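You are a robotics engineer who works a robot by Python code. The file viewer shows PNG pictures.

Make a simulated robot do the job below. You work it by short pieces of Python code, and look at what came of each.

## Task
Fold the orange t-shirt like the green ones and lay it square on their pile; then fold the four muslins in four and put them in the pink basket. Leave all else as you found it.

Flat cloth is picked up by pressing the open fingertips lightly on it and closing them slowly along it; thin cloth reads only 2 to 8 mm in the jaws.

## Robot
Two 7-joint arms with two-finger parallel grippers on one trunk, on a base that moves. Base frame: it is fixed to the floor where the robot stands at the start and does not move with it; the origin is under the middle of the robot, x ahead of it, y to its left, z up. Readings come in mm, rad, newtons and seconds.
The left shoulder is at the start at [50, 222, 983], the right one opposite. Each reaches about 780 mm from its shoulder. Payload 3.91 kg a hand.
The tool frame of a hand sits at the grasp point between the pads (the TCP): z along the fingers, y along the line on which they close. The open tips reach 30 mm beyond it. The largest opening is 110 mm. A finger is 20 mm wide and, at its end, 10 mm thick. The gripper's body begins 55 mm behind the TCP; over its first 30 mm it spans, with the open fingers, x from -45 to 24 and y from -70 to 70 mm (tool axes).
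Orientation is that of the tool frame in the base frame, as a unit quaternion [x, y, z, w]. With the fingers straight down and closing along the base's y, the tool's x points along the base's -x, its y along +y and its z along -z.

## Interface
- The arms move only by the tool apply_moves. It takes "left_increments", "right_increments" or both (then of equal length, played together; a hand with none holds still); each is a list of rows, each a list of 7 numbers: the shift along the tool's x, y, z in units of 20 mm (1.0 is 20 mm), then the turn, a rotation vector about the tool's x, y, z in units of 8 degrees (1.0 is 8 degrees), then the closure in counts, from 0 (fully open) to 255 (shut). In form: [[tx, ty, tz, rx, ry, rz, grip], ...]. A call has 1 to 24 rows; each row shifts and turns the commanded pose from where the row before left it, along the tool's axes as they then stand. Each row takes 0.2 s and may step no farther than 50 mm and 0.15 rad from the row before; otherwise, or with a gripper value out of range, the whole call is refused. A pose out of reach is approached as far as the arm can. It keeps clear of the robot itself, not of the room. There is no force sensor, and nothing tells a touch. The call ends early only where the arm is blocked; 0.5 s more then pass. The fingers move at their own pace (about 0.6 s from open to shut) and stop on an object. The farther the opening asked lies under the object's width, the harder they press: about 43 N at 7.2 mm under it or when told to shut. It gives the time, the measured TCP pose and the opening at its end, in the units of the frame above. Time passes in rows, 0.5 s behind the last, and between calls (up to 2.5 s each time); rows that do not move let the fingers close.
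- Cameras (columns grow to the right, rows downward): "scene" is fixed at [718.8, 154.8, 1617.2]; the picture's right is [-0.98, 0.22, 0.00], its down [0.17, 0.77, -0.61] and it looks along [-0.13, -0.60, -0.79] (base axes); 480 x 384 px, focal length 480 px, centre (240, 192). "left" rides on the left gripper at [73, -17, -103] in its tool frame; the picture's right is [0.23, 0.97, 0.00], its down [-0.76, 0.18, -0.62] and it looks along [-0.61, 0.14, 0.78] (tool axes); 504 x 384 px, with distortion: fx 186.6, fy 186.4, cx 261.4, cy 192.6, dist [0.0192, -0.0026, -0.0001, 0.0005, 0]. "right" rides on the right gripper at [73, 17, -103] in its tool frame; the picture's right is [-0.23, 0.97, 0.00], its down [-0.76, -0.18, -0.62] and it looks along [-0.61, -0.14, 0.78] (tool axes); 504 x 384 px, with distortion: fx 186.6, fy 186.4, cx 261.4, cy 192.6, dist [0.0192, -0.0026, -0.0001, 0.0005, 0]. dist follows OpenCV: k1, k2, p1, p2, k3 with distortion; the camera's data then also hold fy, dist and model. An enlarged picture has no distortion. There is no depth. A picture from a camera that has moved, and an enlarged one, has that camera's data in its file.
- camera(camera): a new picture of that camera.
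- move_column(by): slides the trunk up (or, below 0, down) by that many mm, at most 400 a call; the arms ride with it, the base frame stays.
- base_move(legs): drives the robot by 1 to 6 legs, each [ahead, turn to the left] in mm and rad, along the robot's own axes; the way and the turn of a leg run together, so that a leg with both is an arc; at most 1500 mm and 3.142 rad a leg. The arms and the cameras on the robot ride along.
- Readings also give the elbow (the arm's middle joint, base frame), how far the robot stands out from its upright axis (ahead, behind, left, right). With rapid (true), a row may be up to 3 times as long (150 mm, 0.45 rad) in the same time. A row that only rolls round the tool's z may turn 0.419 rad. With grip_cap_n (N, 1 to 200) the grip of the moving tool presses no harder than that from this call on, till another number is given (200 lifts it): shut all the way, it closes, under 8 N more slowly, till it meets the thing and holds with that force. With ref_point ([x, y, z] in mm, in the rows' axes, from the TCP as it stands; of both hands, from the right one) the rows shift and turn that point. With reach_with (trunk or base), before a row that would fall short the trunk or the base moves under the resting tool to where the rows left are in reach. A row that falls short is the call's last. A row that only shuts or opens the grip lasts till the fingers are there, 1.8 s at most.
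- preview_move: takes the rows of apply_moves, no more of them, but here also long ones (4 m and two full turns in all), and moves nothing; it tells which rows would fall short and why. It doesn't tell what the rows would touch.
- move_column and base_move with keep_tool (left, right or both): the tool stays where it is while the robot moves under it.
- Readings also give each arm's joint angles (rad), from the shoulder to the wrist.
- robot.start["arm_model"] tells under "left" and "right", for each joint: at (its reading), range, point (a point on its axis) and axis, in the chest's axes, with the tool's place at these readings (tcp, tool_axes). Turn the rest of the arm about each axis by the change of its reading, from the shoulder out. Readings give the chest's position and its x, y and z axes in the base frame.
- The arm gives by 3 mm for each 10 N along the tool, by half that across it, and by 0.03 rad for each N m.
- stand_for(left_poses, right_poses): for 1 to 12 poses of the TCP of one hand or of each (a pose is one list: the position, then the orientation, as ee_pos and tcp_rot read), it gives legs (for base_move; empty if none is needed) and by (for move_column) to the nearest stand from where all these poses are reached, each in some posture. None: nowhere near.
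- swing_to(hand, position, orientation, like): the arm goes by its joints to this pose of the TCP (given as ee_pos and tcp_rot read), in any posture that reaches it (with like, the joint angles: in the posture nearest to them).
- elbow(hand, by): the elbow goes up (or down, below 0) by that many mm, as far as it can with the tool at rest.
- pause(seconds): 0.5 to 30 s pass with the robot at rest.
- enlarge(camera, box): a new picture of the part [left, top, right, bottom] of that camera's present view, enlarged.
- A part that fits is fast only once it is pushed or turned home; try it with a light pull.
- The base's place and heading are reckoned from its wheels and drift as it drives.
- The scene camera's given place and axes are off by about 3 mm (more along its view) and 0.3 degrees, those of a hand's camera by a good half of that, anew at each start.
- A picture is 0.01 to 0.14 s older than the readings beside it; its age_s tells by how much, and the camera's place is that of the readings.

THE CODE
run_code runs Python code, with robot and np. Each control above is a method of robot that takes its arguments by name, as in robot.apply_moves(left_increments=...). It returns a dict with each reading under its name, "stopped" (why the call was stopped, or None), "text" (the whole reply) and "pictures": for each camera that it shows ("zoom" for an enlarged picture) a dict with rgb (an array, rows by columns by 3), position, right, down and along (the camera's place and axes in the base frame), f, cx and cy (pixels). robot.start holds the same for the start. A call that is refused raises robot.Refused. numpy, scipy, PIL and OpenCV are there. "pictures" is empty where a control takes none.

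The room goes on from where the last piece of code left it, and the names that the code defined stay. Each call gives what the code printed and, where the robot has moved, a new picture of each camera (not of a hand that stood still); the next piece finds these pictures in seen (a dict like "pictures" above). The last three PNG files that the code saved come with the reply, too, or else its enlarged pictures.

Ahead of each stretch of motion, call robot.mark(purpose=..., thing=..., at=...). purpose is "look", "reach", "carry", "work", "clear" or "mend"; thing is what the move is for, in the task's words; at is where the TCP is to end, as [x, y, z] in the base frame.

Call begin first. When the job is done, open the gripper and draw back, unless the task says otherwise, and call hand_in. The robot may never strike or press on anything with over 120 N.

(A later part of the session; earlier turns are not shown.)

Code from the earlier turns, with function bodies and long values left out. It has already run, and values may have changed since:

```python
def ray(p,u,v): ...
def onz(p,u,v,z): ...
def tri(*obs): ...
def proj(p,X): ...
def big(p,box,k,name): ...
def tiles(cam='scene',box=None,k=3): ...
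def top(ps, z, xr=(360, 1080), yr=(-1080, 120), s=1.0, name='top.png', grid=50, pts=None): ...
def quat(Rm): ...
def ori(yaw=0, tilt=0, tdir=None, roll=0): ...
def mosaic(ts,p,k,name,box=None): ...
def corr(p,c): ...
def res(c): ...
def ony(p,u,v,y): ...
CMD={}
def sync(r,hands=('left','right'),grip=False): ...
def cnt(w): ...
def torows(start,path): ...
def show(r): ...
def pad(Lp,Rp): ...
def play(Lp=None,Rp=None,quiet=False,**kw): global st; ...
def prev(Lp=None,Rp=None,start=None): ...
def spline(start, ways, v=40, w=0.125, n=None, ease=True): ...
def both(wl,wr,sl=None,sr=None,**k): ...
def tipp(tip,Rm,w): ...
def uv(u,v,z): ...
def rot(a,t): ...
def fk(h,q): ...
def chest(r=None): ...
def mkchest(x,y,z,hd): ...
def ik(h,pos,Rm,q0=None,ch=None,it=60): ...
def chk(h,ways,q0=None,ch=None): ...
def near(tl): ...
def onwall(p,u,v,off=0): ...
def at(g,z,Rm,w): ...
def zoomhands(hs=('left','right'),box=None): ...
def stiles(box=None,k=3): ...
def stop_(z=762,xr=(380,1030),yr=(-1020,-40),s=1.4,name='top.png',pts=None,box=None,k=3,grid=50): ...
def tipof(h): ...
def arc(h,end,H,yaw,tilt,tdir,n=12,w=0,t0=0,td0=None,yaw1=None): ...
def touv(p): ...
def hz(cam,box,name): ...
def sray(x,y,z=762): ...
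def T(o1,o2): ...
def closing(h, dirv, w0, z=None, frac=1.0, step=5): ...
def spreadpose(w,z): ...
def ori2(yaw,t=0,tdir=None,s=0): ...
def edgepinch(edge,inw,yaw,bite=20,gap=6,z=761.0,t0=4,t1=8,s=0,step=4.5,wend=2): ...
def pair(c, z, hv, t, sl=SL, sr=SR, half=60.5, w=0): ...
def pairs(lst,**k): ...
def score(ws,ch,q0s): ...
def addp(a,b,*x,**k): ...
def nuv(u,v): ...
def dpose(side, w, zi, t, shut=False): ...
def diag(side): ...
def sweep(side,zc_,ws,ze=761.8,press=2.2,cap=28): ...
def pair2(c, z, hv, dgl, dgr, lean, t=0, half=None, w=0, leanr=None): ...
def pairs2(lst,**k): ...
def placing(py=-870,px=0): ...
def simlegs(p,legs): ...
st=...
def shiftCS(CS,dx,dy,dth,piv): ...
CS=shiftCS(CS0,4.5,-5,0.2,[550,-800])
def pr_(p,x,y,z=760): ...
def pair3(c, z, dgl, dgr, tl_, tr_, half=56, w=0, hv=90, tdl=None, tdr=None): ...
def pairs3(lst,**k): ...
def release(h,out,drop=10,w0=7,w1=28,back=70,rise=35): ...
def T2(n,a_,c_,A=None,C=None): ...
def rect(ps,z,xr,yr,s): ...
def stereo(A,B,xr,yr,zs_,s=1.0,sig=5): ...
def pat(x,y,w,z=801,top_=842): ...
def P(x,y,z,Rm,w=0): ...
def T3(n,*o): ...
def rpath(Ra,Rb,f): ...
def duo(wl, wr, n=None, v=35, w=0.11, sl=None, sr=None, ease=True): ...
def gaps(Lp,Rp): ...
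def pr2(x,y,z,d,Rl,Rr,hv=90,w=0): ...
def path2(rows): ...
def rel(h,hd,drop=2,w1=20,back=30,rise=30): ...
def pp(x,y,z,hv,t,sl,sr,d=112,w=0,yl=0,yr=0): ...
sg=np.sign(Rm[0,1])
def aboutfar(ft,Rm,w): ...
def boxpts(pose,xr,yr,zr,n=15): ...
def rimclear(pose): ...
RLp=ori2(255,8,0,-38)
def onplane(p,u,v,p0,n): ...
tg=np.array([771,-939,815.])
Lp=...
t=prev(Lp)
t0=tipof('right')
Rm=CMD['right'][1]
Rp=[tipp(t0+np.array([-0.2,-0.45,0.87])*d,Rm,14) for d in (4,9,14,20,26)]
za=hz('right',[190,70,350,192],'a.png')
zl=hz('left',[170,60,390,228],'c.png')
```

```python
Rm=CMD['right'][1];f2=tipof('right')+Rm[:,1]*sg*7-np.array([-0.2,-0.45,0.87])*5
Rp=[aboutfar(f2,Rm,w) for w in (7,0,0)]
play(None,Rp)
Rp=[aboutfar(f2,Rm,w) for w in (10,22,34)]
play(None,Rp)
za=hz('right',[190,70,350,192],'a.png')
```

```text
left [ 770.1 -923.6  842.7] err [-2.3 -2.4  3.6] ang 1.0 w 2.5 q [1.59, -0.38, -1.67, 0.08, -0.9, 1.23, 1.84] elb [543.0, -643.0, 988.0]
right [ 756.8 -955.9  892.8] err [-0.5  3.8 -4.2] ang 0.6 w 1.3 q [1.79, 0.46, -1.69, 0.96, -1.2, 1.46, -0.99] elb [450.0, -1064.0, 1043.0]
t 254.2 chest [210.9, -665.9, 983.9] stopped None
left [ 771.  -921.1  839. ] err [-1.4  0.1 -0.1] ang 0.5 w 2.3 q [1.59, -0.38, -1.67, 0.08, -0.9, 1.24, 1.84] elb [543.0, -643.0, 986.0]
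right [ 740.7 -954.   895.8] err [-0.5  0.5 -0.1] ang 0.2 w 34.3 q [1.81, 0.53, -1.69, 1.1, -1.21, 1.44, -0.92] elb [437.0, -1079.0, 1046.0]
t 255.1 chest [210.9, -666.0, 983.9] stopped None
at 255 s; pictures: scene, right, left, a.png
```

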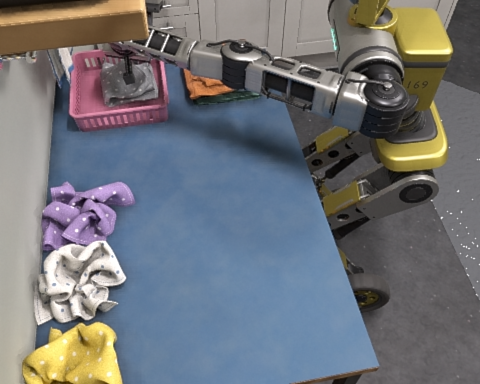

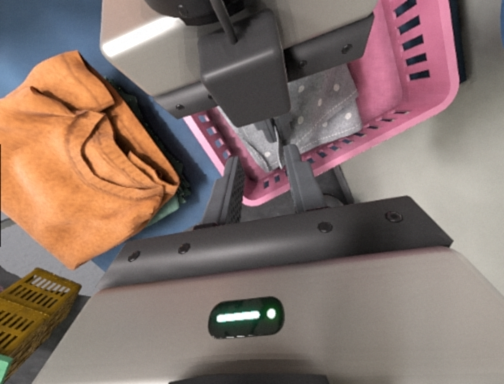

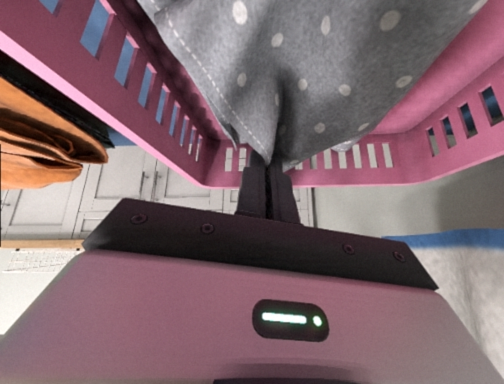

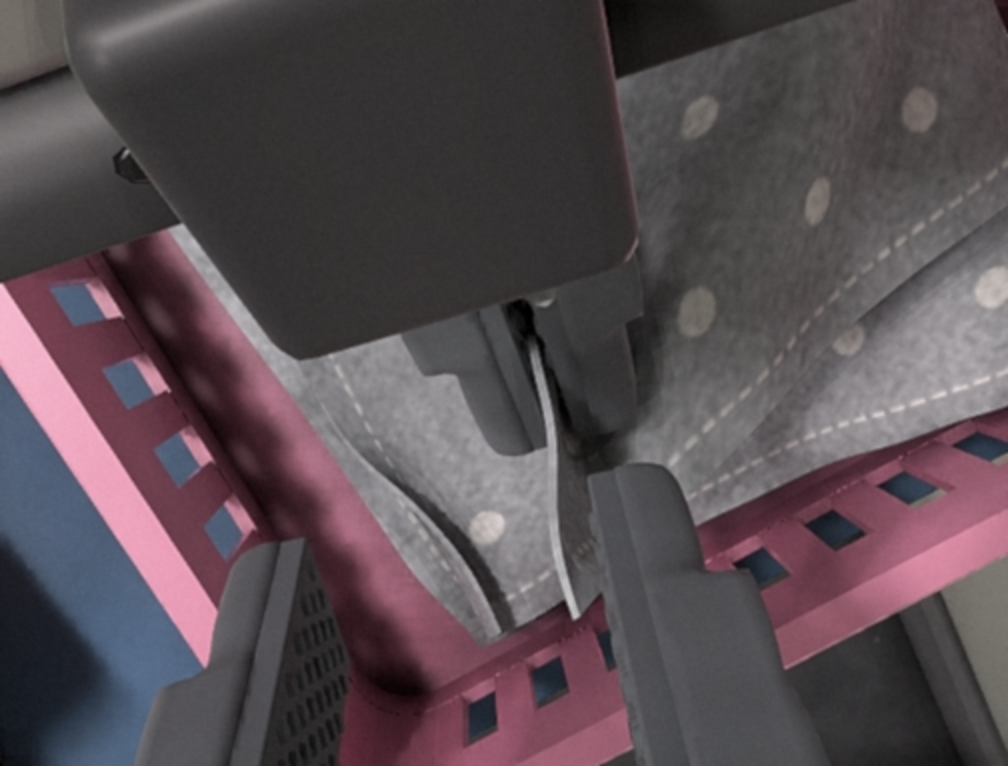

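```python
RLq=ori2(258,14,0,-26)
wl=[P(765,-937,800,ori2(256,11,0,-32),0),P(761,-937,783,RLq,0)]
wr=[P(725,-955,885,ori2(-120,6,-10,14),36),P(680,-940,905,ori2(-140,10,10,10),40)]
Lp,Rp=duo(wl,wr,v=22,w=0.13)
print([rimclear(p_) for p_ in Lp][-1])
t=prev(Lp,Rp);print(len(Rp),t)
if 'short' not in t:
    robot.mark(purpose='mend',thing='grey muslin',at=[float(v) for v in Lp[-1][0]])
    play(Lp,Rp)
    za=hz('right',[130,0,400,206],'a.png'); zc=corr(hz('scene',[70,30,180,118],'b.png'),CS); zl=hz('left',[130,20,400,226],'c.png')
```

```text
(np.float64(15.8), None)
6 every row is in reach
left [ 756.6 -924.7  810.1] err [-0.5 -0.6  0.3] ang 0.5 w 2.3 q [1.68, -0.24, -1.92, 0.61, -1.06, 0.99, 2.28] elb [566.0, -607.0, 1008.0]
right [ 671.  -943.3  933.4] err [-0.   0.9  0.1] ang 0.2 w 40.0 q [1.99, 0.77, -1.73, 1.64, -1.33, 1.35, -0.06] elb [375.0, -1126.9, 1074.0]
t 257.0 chest [210.9, -665.9, 983.7] stopped None
at 257 s; pictures: scene, right, left, a.png, b.png, c.png
```

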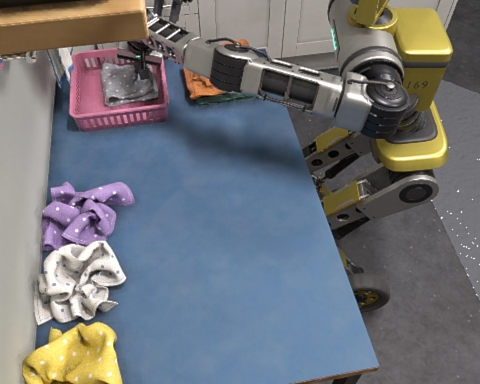

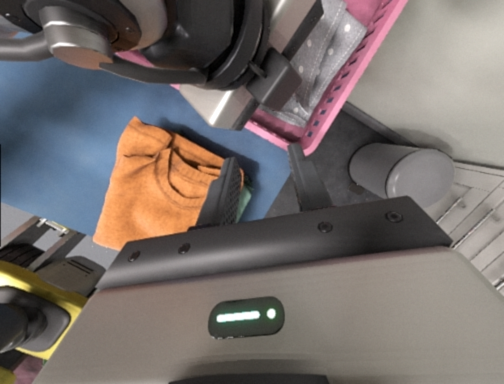

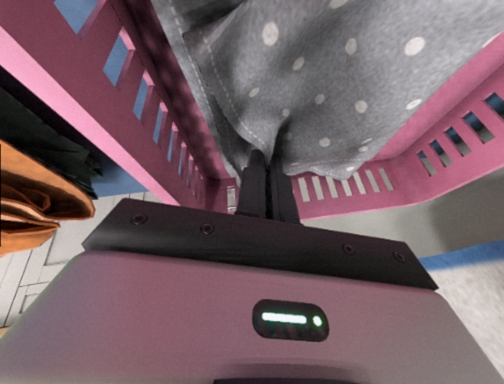

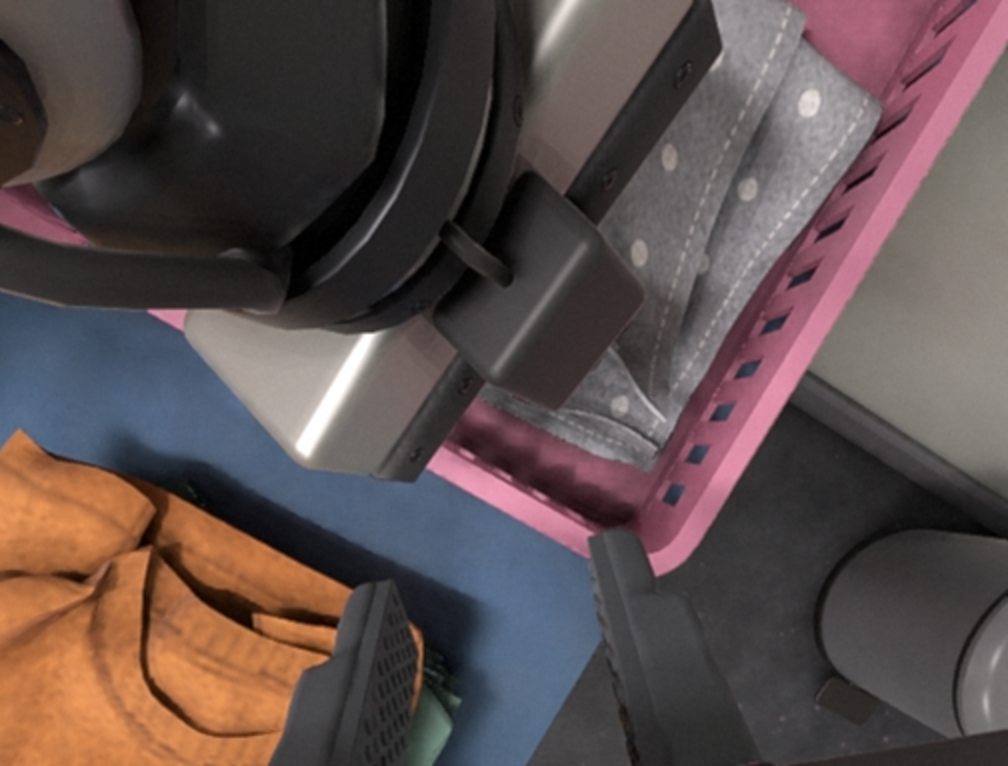

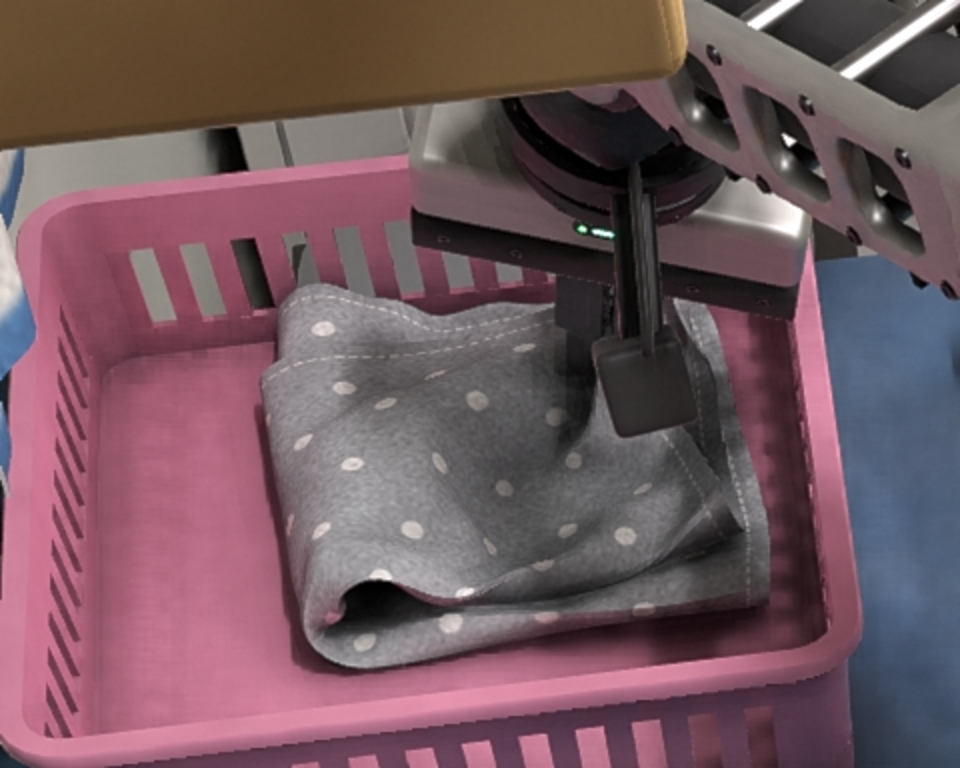

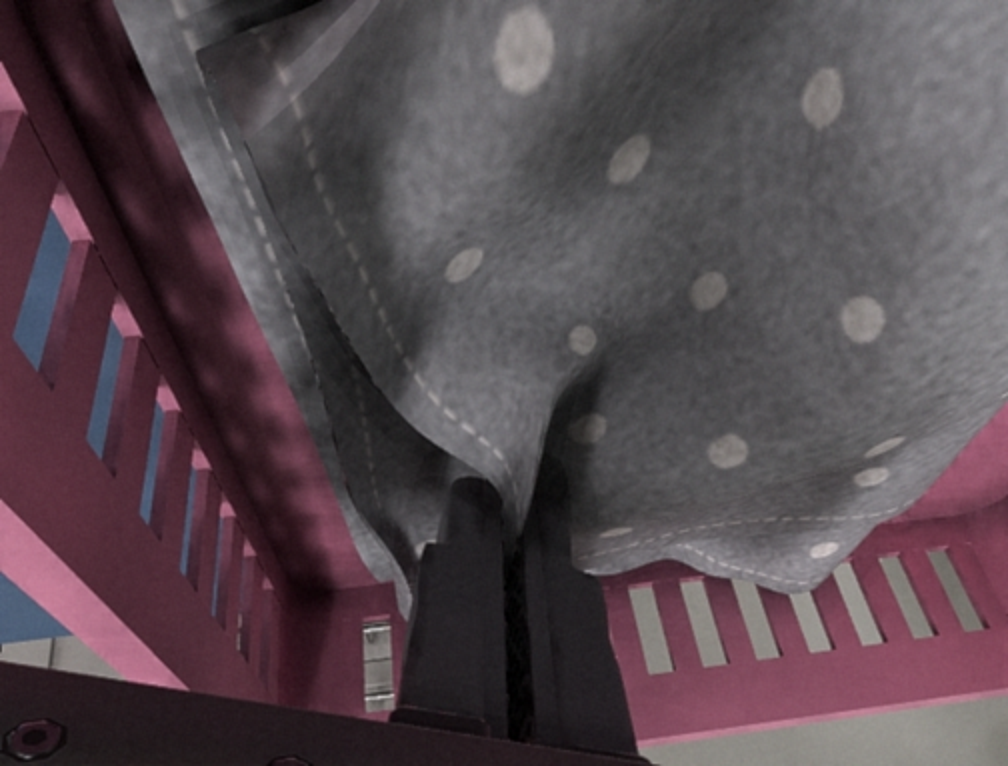

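```python
t0=tipof('left')
Lp=[tipp(t0+np.array(d),RLq,w) for d,w in (([-3,-3,1],12),([-5,-3,4],26),([-7,0,12],30),([-9,7,30],30),([-10,18,55],30))]
t=prev(Lp);print(t)
if 'short' not in t:
    robot.mark(purpose='clear',thing='grey muslin',at=[float(v) for v in Lp[-1][0]])
    play(Lp)
    zc=corr(hz('scene',[70,30,180,118],'b.png'),CS); zl=hz('left',[130,0,400,206],'c.png');zp=corr(hz('scene',[85,170,155,226],'a.png'),CS)
```

```text
every row is in reach
left [ 746.3 -907.1  864.9] err [-0.8 -1.   0.1] ang 0.6 w 30.2 q [1.82, -0.12, -1.9, 0.82, -1.05, 1.02, 2.38] elb [574.0, -576.0, 1050.0]
right [ 671.2 -943.3  933. ] err [ 0.2  0.9 -0.3] ang 0.2 w 40.0 q [1.99, 0.76, -1.73, 1.63, -1.33, 1.35, -0.06] elb [375.0, -1126.0, 1074.0]
t 258.5 chest [211.0, -666.0, 983.6] stopped None
at 258 s; pictures: scene, left, b.png, c.png, a.png
```

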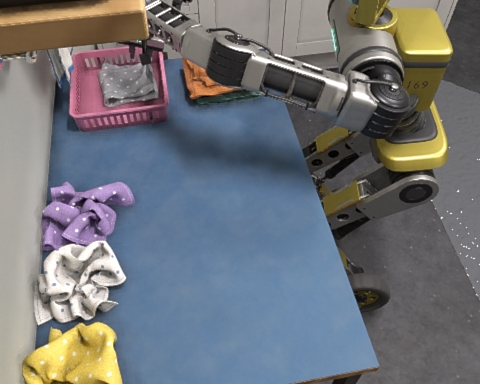

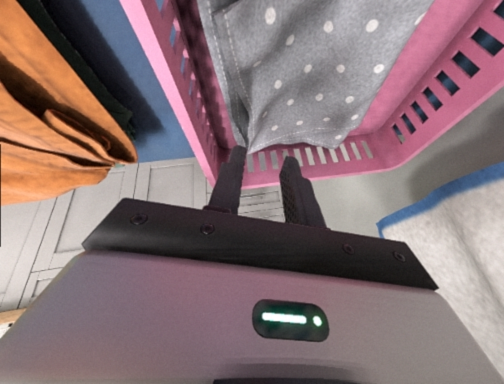

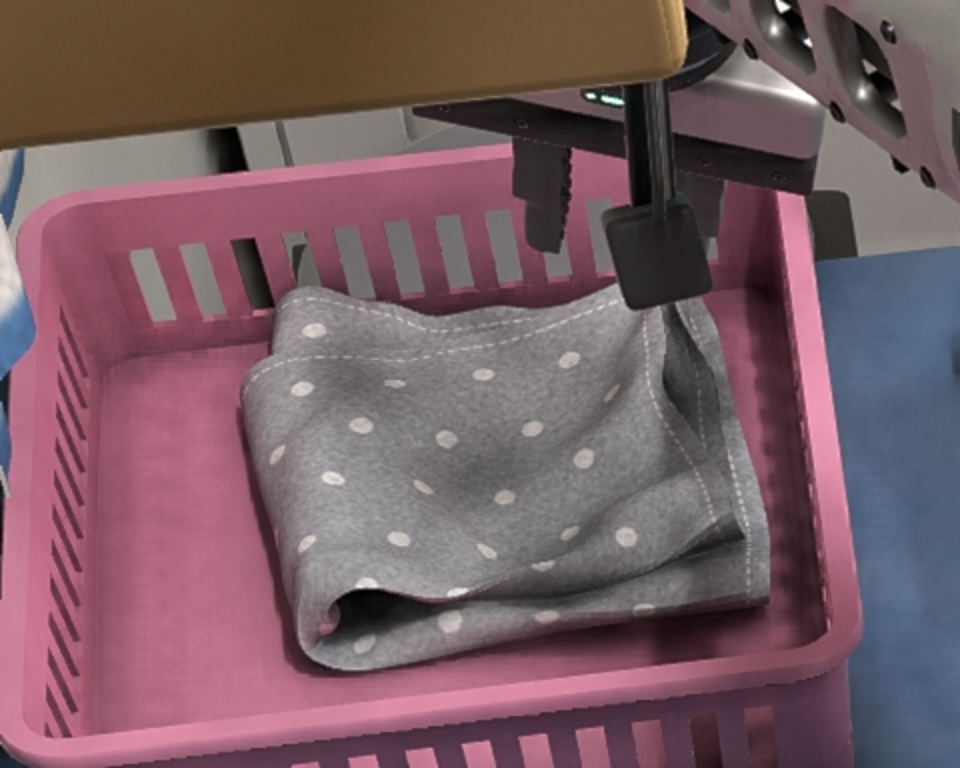

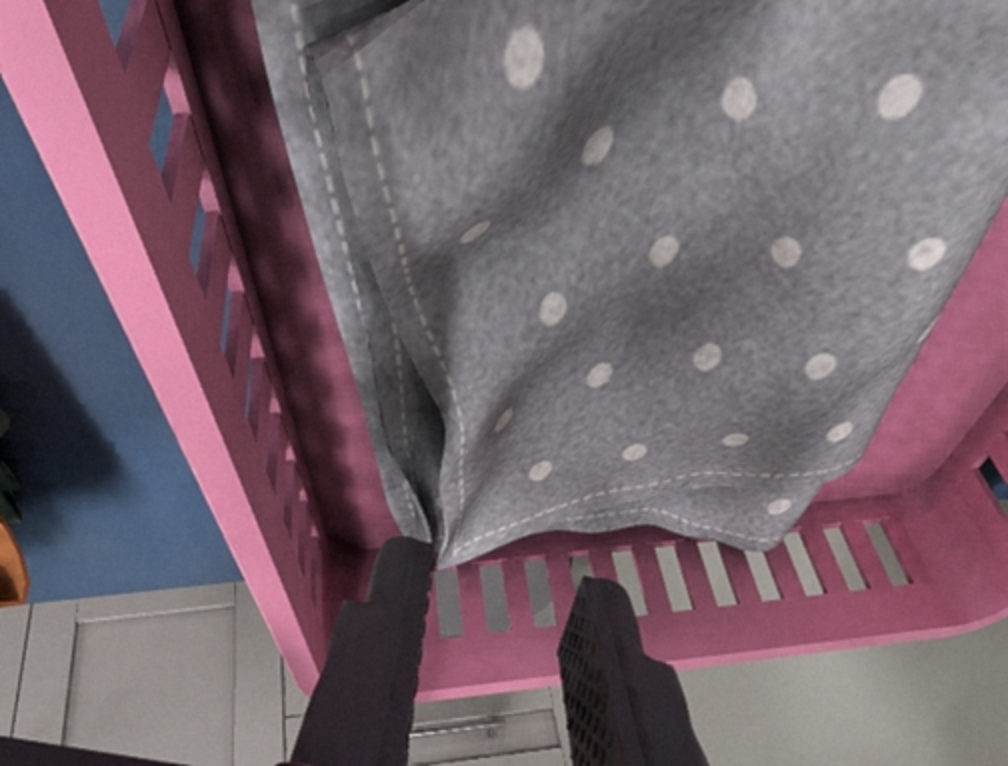

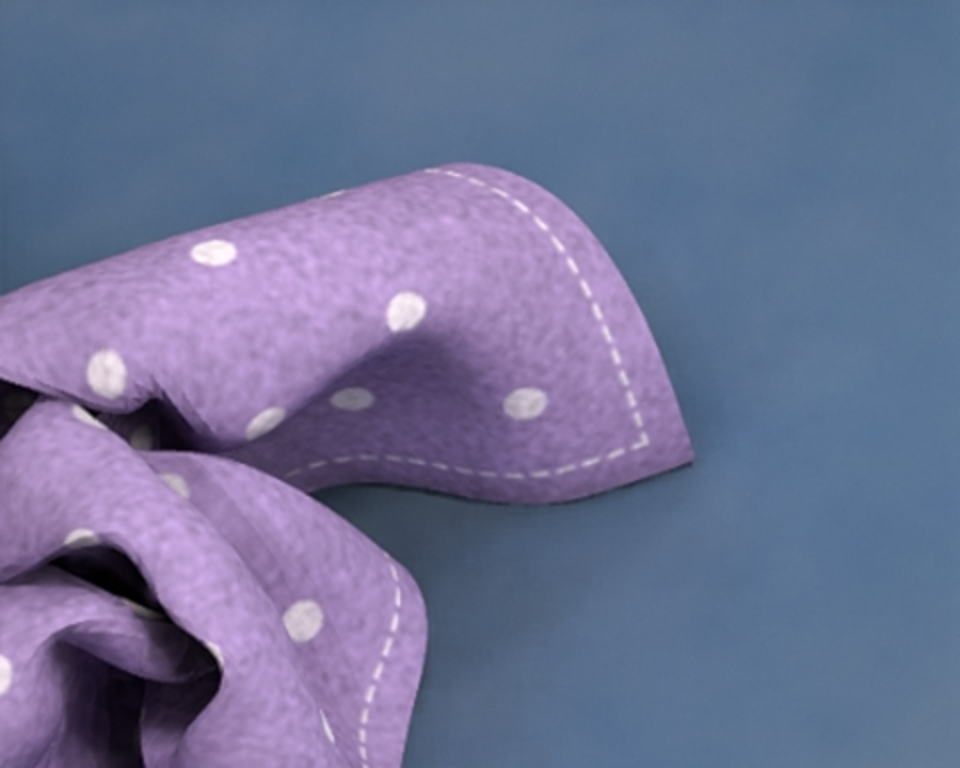

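```python
A=onz(zp,693/2,462/2,762);print(A,onz(zp,560/2,503/2,762),onz(zp,650/2,330/2,770))
dn,sh=edgepinch(A,-35,235,bite=23,gap=6,z=759.6,t0=3,t1=7,s=0)
hov=(dn[0][0]+np.array([-3,-6,22]),dn[0][1],dn[0][2])
Lp=spline(CMD['left'],[P(752,-850,868,ori2(252,12,-8,-20),30),P(775,-680,862,ori2(242,7,-20,-8),29),hov],v=44)
t=prev(Lp);print(len(Lp),t)
if 'short' not in t:
    robot.mark(purpose='reach',thing='purple muslin',at=[float(v) for v in dn[-1][0]])
    play(Lp)
    za=hz('left',[170,50,370,202],'a.png');zb=corr(hz('scene',[55,30,185,134],'b.png'),CS)
```

```text
[ 810.6 -505.4  762. ] [ 832.1 -501.7  762. ] [ 814.4 -527.2  770. ]
11 every row is in reach
left [ 813.8 -515.9  833.3] err [ 0.5 -0.5 -2.3] ang 0.4 w 29.3 q [1.93, 0.67, -2.07, 1.23, -1.21, 1.36, 1.64] elb [572.0, -344.0, 1061.0]
right [ 671.1 -943.3  933.1] err [ 0.1  0.9 -0.2] ang 0.2 w 40.0 q [1.99, 0.77, -1.73, 1.64, -1.33, 1.35, -0.06] elb [375.0, -1127.0, 1074.0]
t 261.3 chest [210.9, -666.0, 984.4] stopped None
at 261 s; pictures: scene, left, a.png, b.png
```

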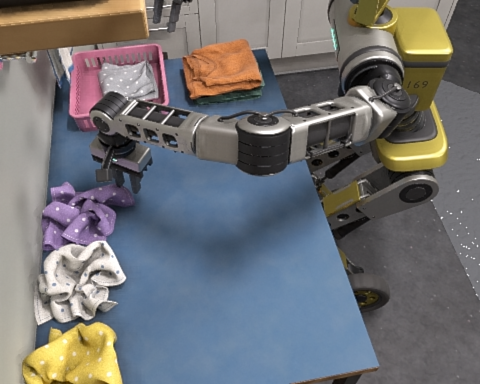

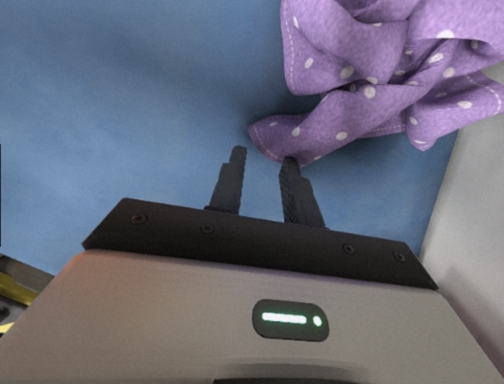

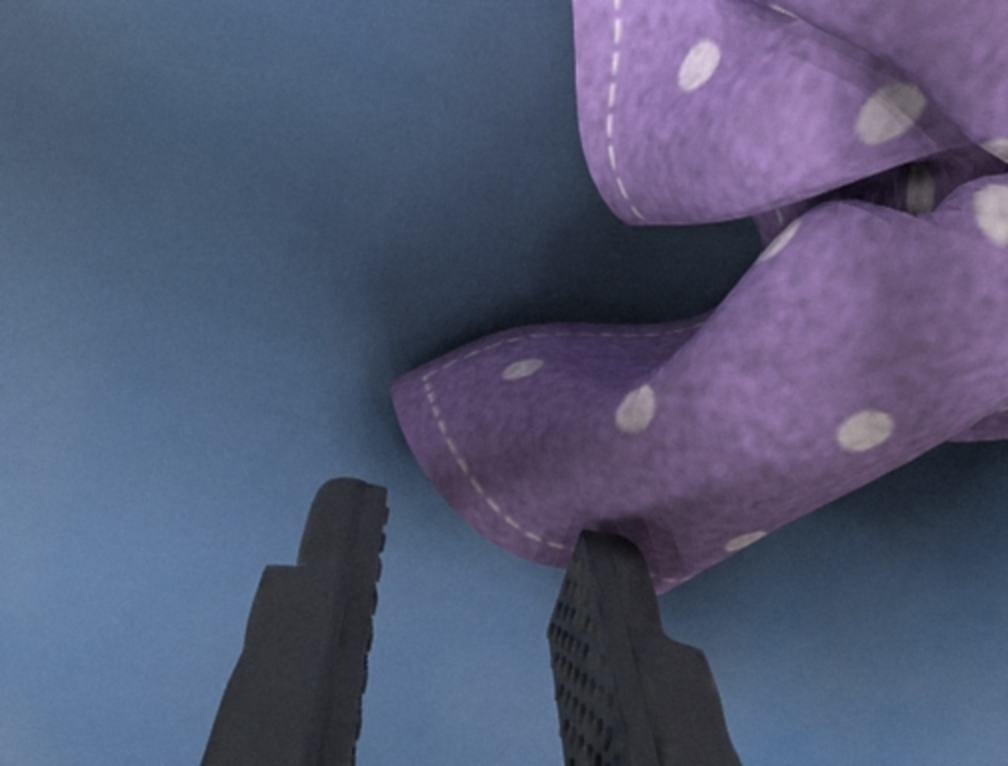

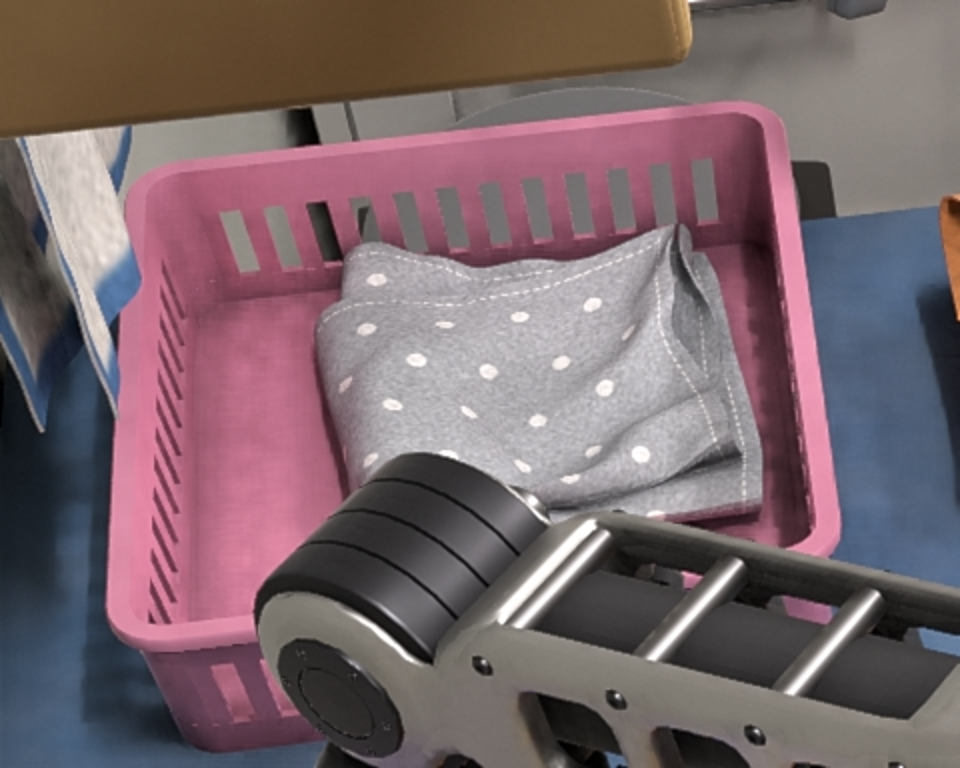

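```python
A=T3('A',(za,(389,384)),(zp,(693,462)));T3('stitch',(za,(425,377)),(zp,(648,441)));T3('dot1',(za,(522,369)),(zp,(525,404)));T3('dot2',(za,(635,410)),(zp,(406,311)));T3('dot3',(za,(865,430)),(zp,(214,252)))
```

```text
A [ 810.3 -497.9  771. ] [0.7, 0.7]
stitch [ 816.7 -497.   778.9] [1.5, 1.5]
dot1 [ 832.6 -495.2  796.2] [1.2, 1.2]
dot2 [ 844.6 -493.9  825.5] [0.6, 0.6]
dot3 [ 868.9 -502.2  835.5] [1.2, 1.2]
at 261 s; pictures: none, as the robot has not moved
```

```python
zp2=corr(hz('scene',[85,170,155,226],'b.png'),CS)
```

```text
at 261 s; pictures: b.png
```

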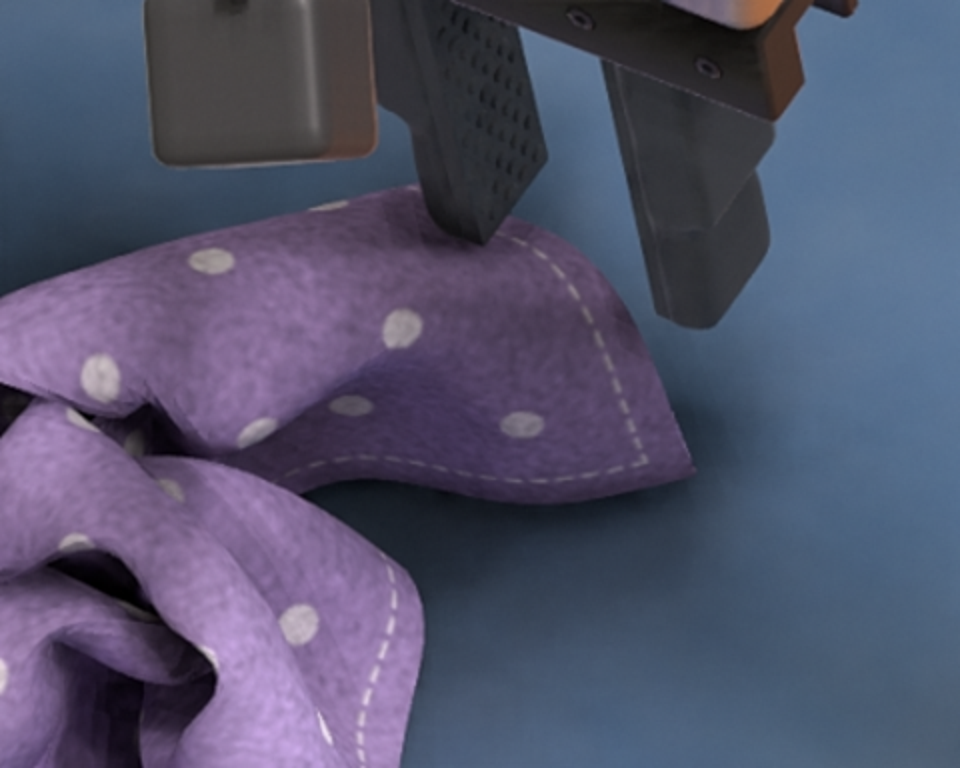

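```python
A=T3('A',(za,(389,384)),(zp2,(695,470)));s1=T3('stitch',(za,(425,377)),(zp2,(647,462)));d1=T3('dot1',(za,(522,369)),(zp2,(521,425)));d2=T3('dot2',(za,(635,410)),(zp2,(402,329)));T3('dot3',(za,(865,430)),(zp2,(211,261)))
def epi(pa,uva,pb,curve):
    # best match of a point in one view on a polyline in another
    c=np.array(curve,float);best=None
    for i in range(len(c)-1):
        for f in np.linspace(0,1,21):
            q=c[i]*(1-f)+c[i+1]*f;X,e=tri((pa,uva[0]/2,uva[1]/2),(pb,q[0]/2,q[1]/2))
            if best is None or e[0]<best[1]: best=(X,e[0],q)
    return best
for q in ((420,450),(470,520),(530,558)): print(epi(za,q,zp2,[(695,470),(660,385),(620,295),(580,252),(520,220)]))
for q in ((460,345),(530,324),(620,324)): print(epi(za,q,zp2,[(695,470),(620,495),(540,503),(450,492),(380,480),(300,492)]))
```

```text
A [ 810.1 -498.7  768.3] [0.4, 0.4]
stitch [ 817.  -498.5  772.6] [0.4, 0.4]
dot1 [ 833.5 -497.4  789. ] [0.1, 0.1]
dot2 [ 846.  -497.6  817.1] [0.1, 0.1]
dot3 [ 870.6 -505.6  829.6] [1.1, 1.1]
(array([ 812.4, -507.1,  779.8]), 0.0, array([661.8, 389.2]))
(array([ 816.2, -520.3,  785. ]), 0.1, array([626. , 308.5]))
(array([ 821.4, -545.5,  761.3]), 0.0, array([608. , 282.1]))
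(array([ 824.4, -497.3,  767.5]), 0.0, array([604. , 496.6]))
(array([ 836.9, -498.1,  768.9]), 0.1, array([522. , 500.8]))
(array([ 851.2, -504.8,  767.1]), 0.1, array([432.5, 489. ]))
at 261 s; pictures: none, as the robot has not moved
```

```python
RLa=ori(188,60,8);tg=np.array([829,-499,771.5])
ways=[P(798,-514,812,ori(220,18,5),32),tipp(tg-42*RLa[:,2]+[0,0,2],RLa,40)]
Lp=spline(CMD['left'],ways,v=30,w=0.135)
chk('left',ways+[tipp(tg,RLa,40)],st['left_joint angles'])
print(boxpts(tipp(tg,RLa,40),(-45,24),(-70,70),(-85,-55))[:,2].min())
t=prev(Lp+[tipp(tg,RLa,40)]);print(len(Lp),t)
if 'short' not in t:
    robot.mark(purpose='reach',thing='purple muslin',at=[float(v) for v in tg-30*RLa[:,2]])
    play(Lp)
    za=hz('left',[180,80,350,210],'a.png');zp2=corr(hz('scene',[95,170,165,226],'b.png'),CS)
```

```text
l [ 789. -515.  841.] e0 a0 [1.92, 0.85, -1.93, 1.64, -1.63, 1.31, 1.71] [ 549. -297. 1049.]
  l [ 767. -508.  810.] e0 a0 [1.73, 0.97, -2.06, 2.15, -2.77, 1.37, 1.85] [ 536. -268. 1004.]
  l [ 803. -503.  786.] e0 a0 [1.62, 0.95, -1.99, 1.98, -2.82, 1.26, 1.81] [ 542. -275.  985.]
775.0288568297002
11 every row is in reach
left [ 767.3 -508.7  807.6] err [ 0.  -1.  -1.9] ang 0.3 w 40.3 q [1.88, 0.91, -2.25, 2.14, -2.75, 1.32, 1.97] elb [541.0, -281.0, 1032.0]
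right [ 671.1 -943.4  933.1] err [ 0.1  0.8 -0.2] ang 0.2 w 40.0 q [1.99, 0.77, -1.73, 1.64, -1.33, 1.35, -0.06] elb [375.0, -1127.0, 1074.0]
t 264.1 chest [210.9, -665.9, 983.8] stopped None
at 264 s; pictures: scene, left, a.png, b.png
```

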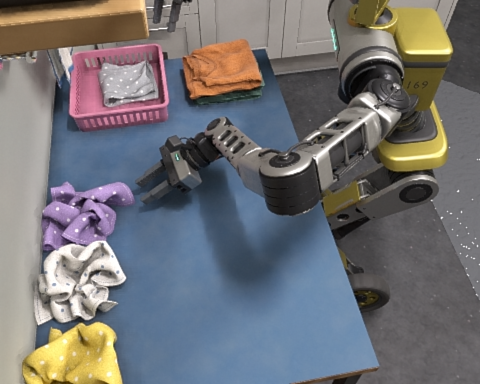

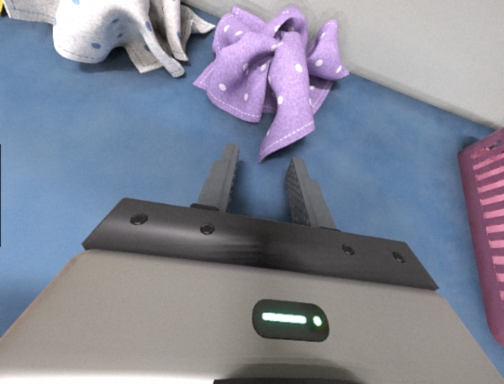

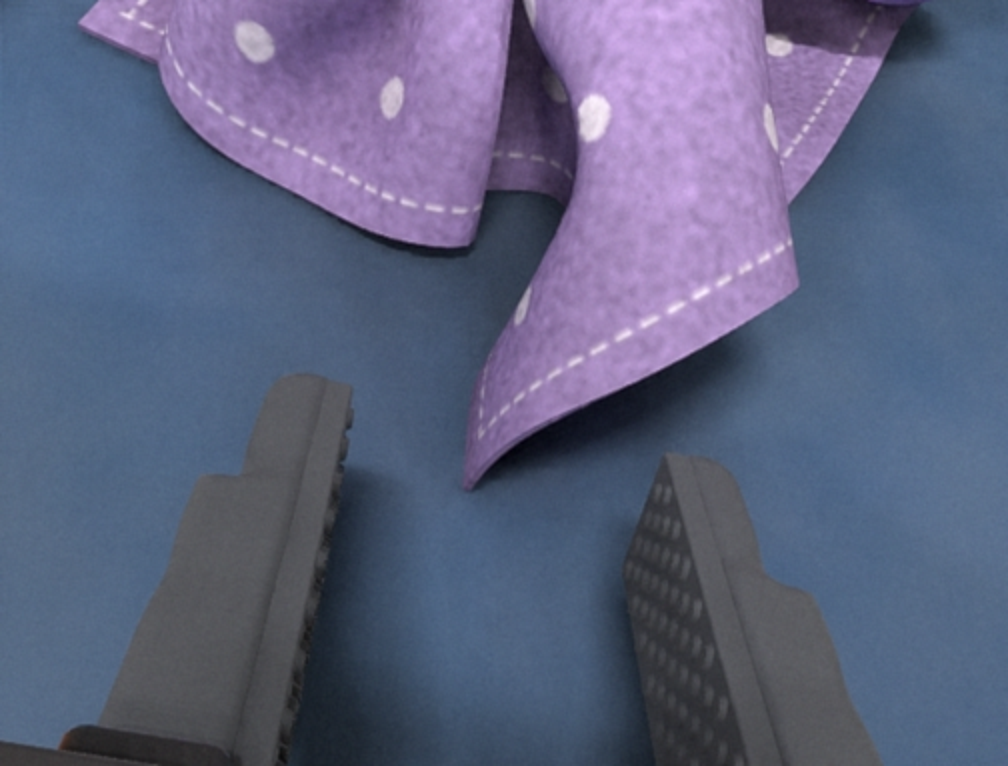

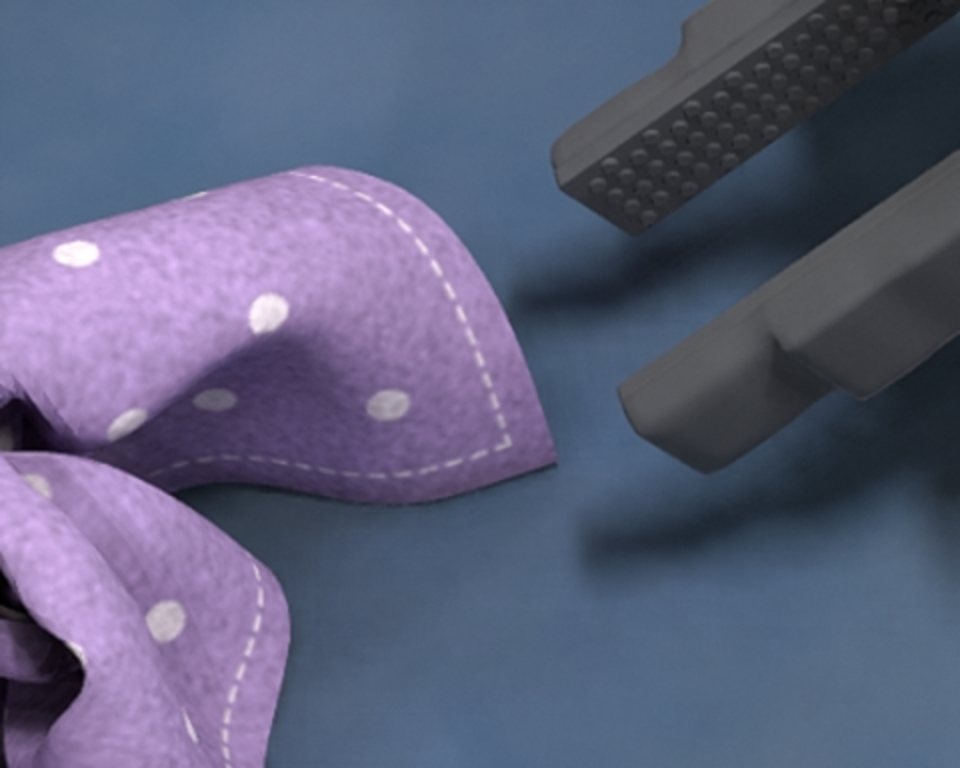

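```python
A=T3('A',(za,(468,491)),(zp2,(556,463)));T3('st',(za,(480,438)),(zp2,(510,443)));T3('d1',(za,(522,305)),(zp2,(388,405)));T3('d2',(za,(594,117)),(zp2,(268,312)))
for q in ((500,453),(560,418),(640,385),(720,335),(797,286)): print(epi(za,q,zp2,[(556,463),(535,385),(505,310),(465,245),(420,200),(370,173),(320,165)]))
```

```text
A [ 810.1 -505.5  760.6] [0.9, 0.9]
st [ 815.9 -504.7  768.4] [1.2, 1.2]
d1 [ 832.4 -504.7  782.9] [1.4, 1.4]
d2 [ 845.9 -505.9  808.8] [1.4, 1.4]
(array([ 810.9, -507.7,  771.5]), 0.1, array([543.4, 416.2]))
(array([ 812.4, -514.3,  783.5]), 0.0, array([517., 340.]))
(array([ 816.3, -523.4,  791.9]), 0.1, array([479. , 267.8]))
(array([ 822.9, -531.4,  799.9]), 0.1, array([424.5, 204.5]))
(array([ 836.1, -541.2,  800.5]), 0.0, array([335. , 167.4]))
at 264 s; pictures: none, as the robot has not moved
```

```python
tg=np.array([830,-502,772.5])
Lp=[tipp(tg-d*RLa[:,2]+[0,0,dz],RLa,w) for d,dz,w in ((33,-2,40),(18,-2,40),(6,0,40),(0,0,38),(0,0,22),(0,0,8),(0,0,0),(0,0,0))]
robot.mark(purpose='reach',thing='purple muslin',at=[float(v) for v in Lp[-1][0]])
play(Lp)
za=hz('left',[180,80,350,210],'a.png');zp2=corr(hz('scene',[95,170,165,226],'b.png'),CS)
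```

```text
left [ 804.1 -507.2  785.4] err [-0.2 -1.6 -2.1] ang 0.2 w 1.9 q [1.81, 0.86, -2.24, 1.98, -2.77, 1.22, 1.96] elb [553.0, -293.0, 1020.0]
right [ 671.1 -943.4  933. ] err [ 0.1  0.8 -0.3] ang 0.2 w 40.0 q [1.99, 0.77, -1.73, 1.64, -1.33, 1.35, -0.06] elb [375.0, -1127.0, 1074.0]
t 266.1 chest [210.9, -665.9, 983.8] stopped None
at 266 s; pictures: scene, left, a.png, b.png
```

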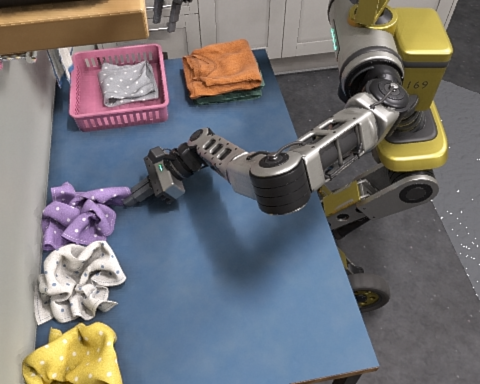

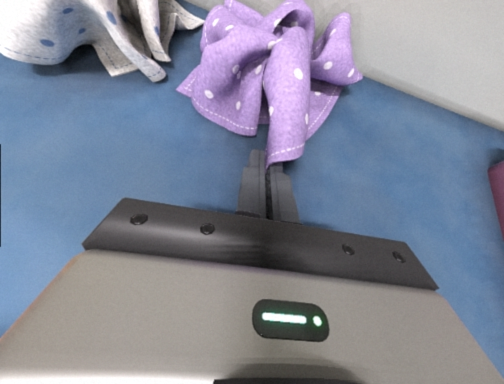

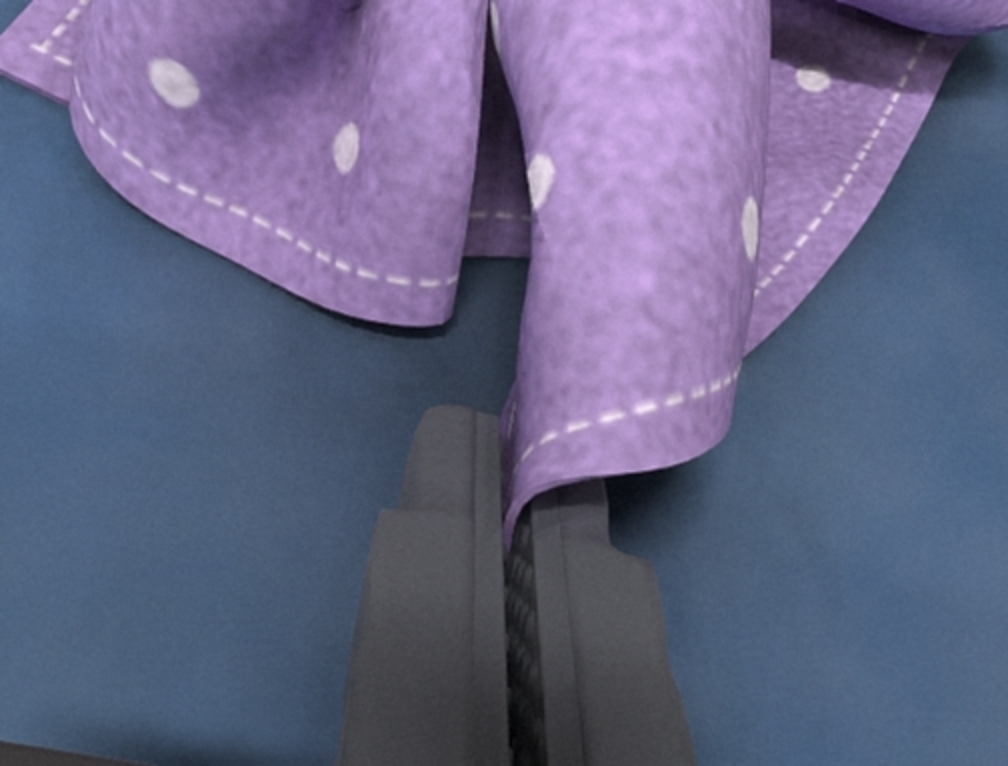

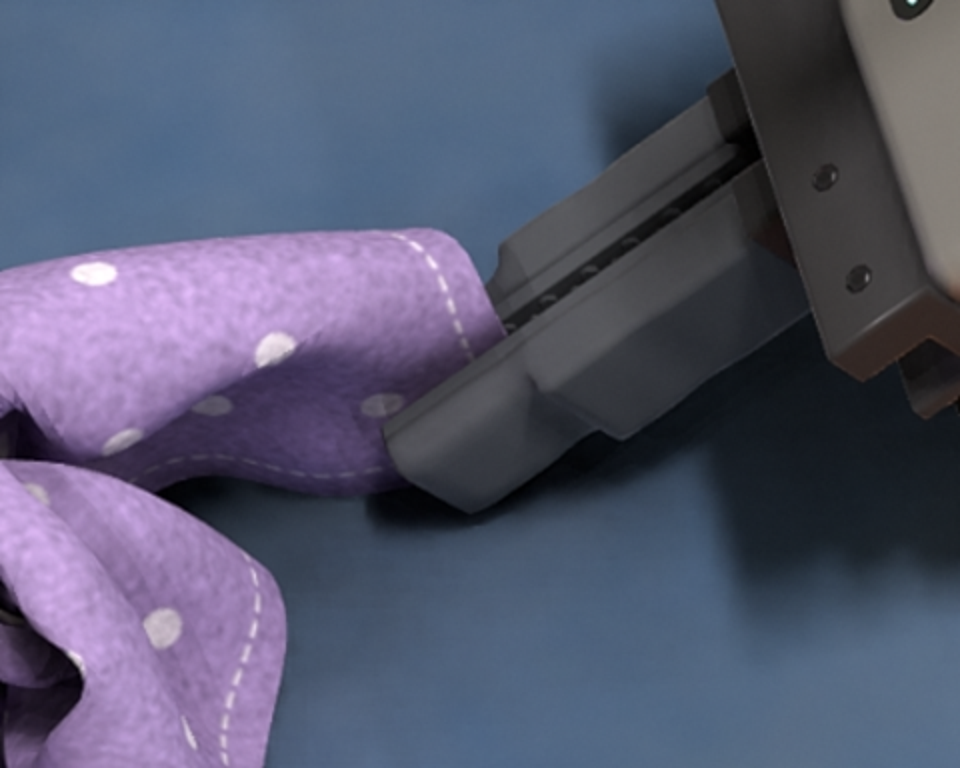

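```python
wl=[P(812,-508,825,ori(192,55,0)),P(765,-535,950,ori(205,48,-22)),P(722,-565,1075,ori(218,48,-38)),P(702,-578,1148,ori(224,50,-45))]
wr=[P(672,-932,908,ori2(-143,12,10,9),41),P(640,-880,920,ori2(-152,20,12,5),44),P(605,-810,932,ori(-162,30,15),47),P(590,-760,936,ori(-165,38,16),48)]
Lp,Rp=duo(wl,wr,v=34)
t=prev(Lp,Rp);print(len(Lp),t)
if 'short' not in t:
    robot.mark(purpose='work',thing='purple muslin',at=[float(v) for v in Lp[-1][0]])
    play(Lp,Rp)
```

```text
14 every row is in reach
left [ 685.9 -561.6 1165.7] err [ 0.2  0.1 -1.6] ang 0.3 w 1.9 q [2.51, 1.0, -1.69, 1.73, -1.16, 1.28, 1.85] elb [464.0, -250.0, 1127.0]
right [ 571.9 -763.8  959.4] err [-0.3  1.3 -0.2] ang 0.1 w 48.0 q [2.21, 0.55, -1.7, 2.23, -1.64, 1.17, 1.3] elb [390.0, -1075.0, 1141.0]
t 269.4 chest [210.9, -665.9, 984.3] stopped None
at 269 s; pictures: scene, right, left
```

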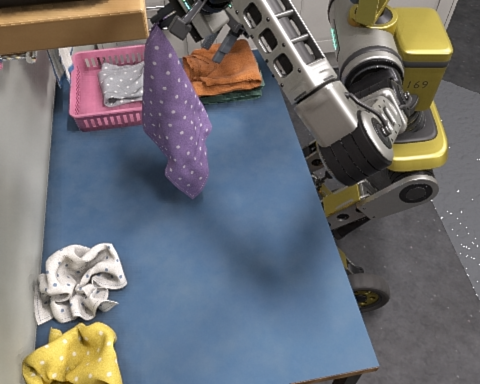

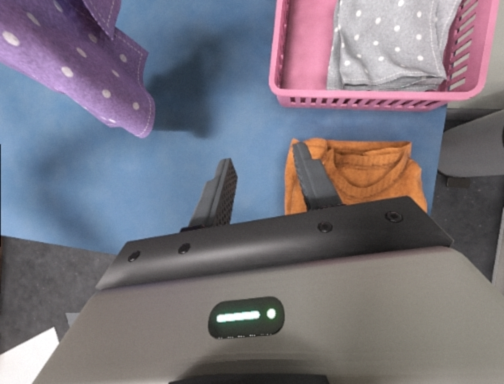

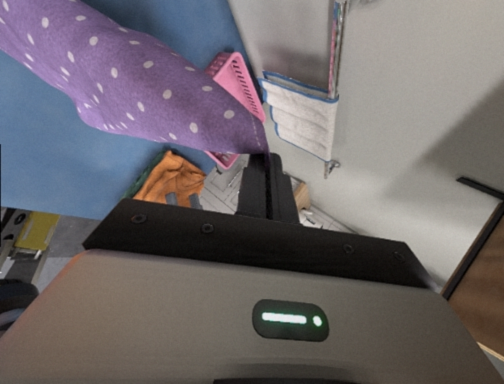

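```python
zc=corr(hz('scene',[90,20,290,200],'b.png'),CS); zl=hz('left',[30,0,290,198],'c.png'); za=hz('right',[0,0,260,198],'a.png')
```

```text
at 272 s; pictures: b.png, c.png, a.png
```

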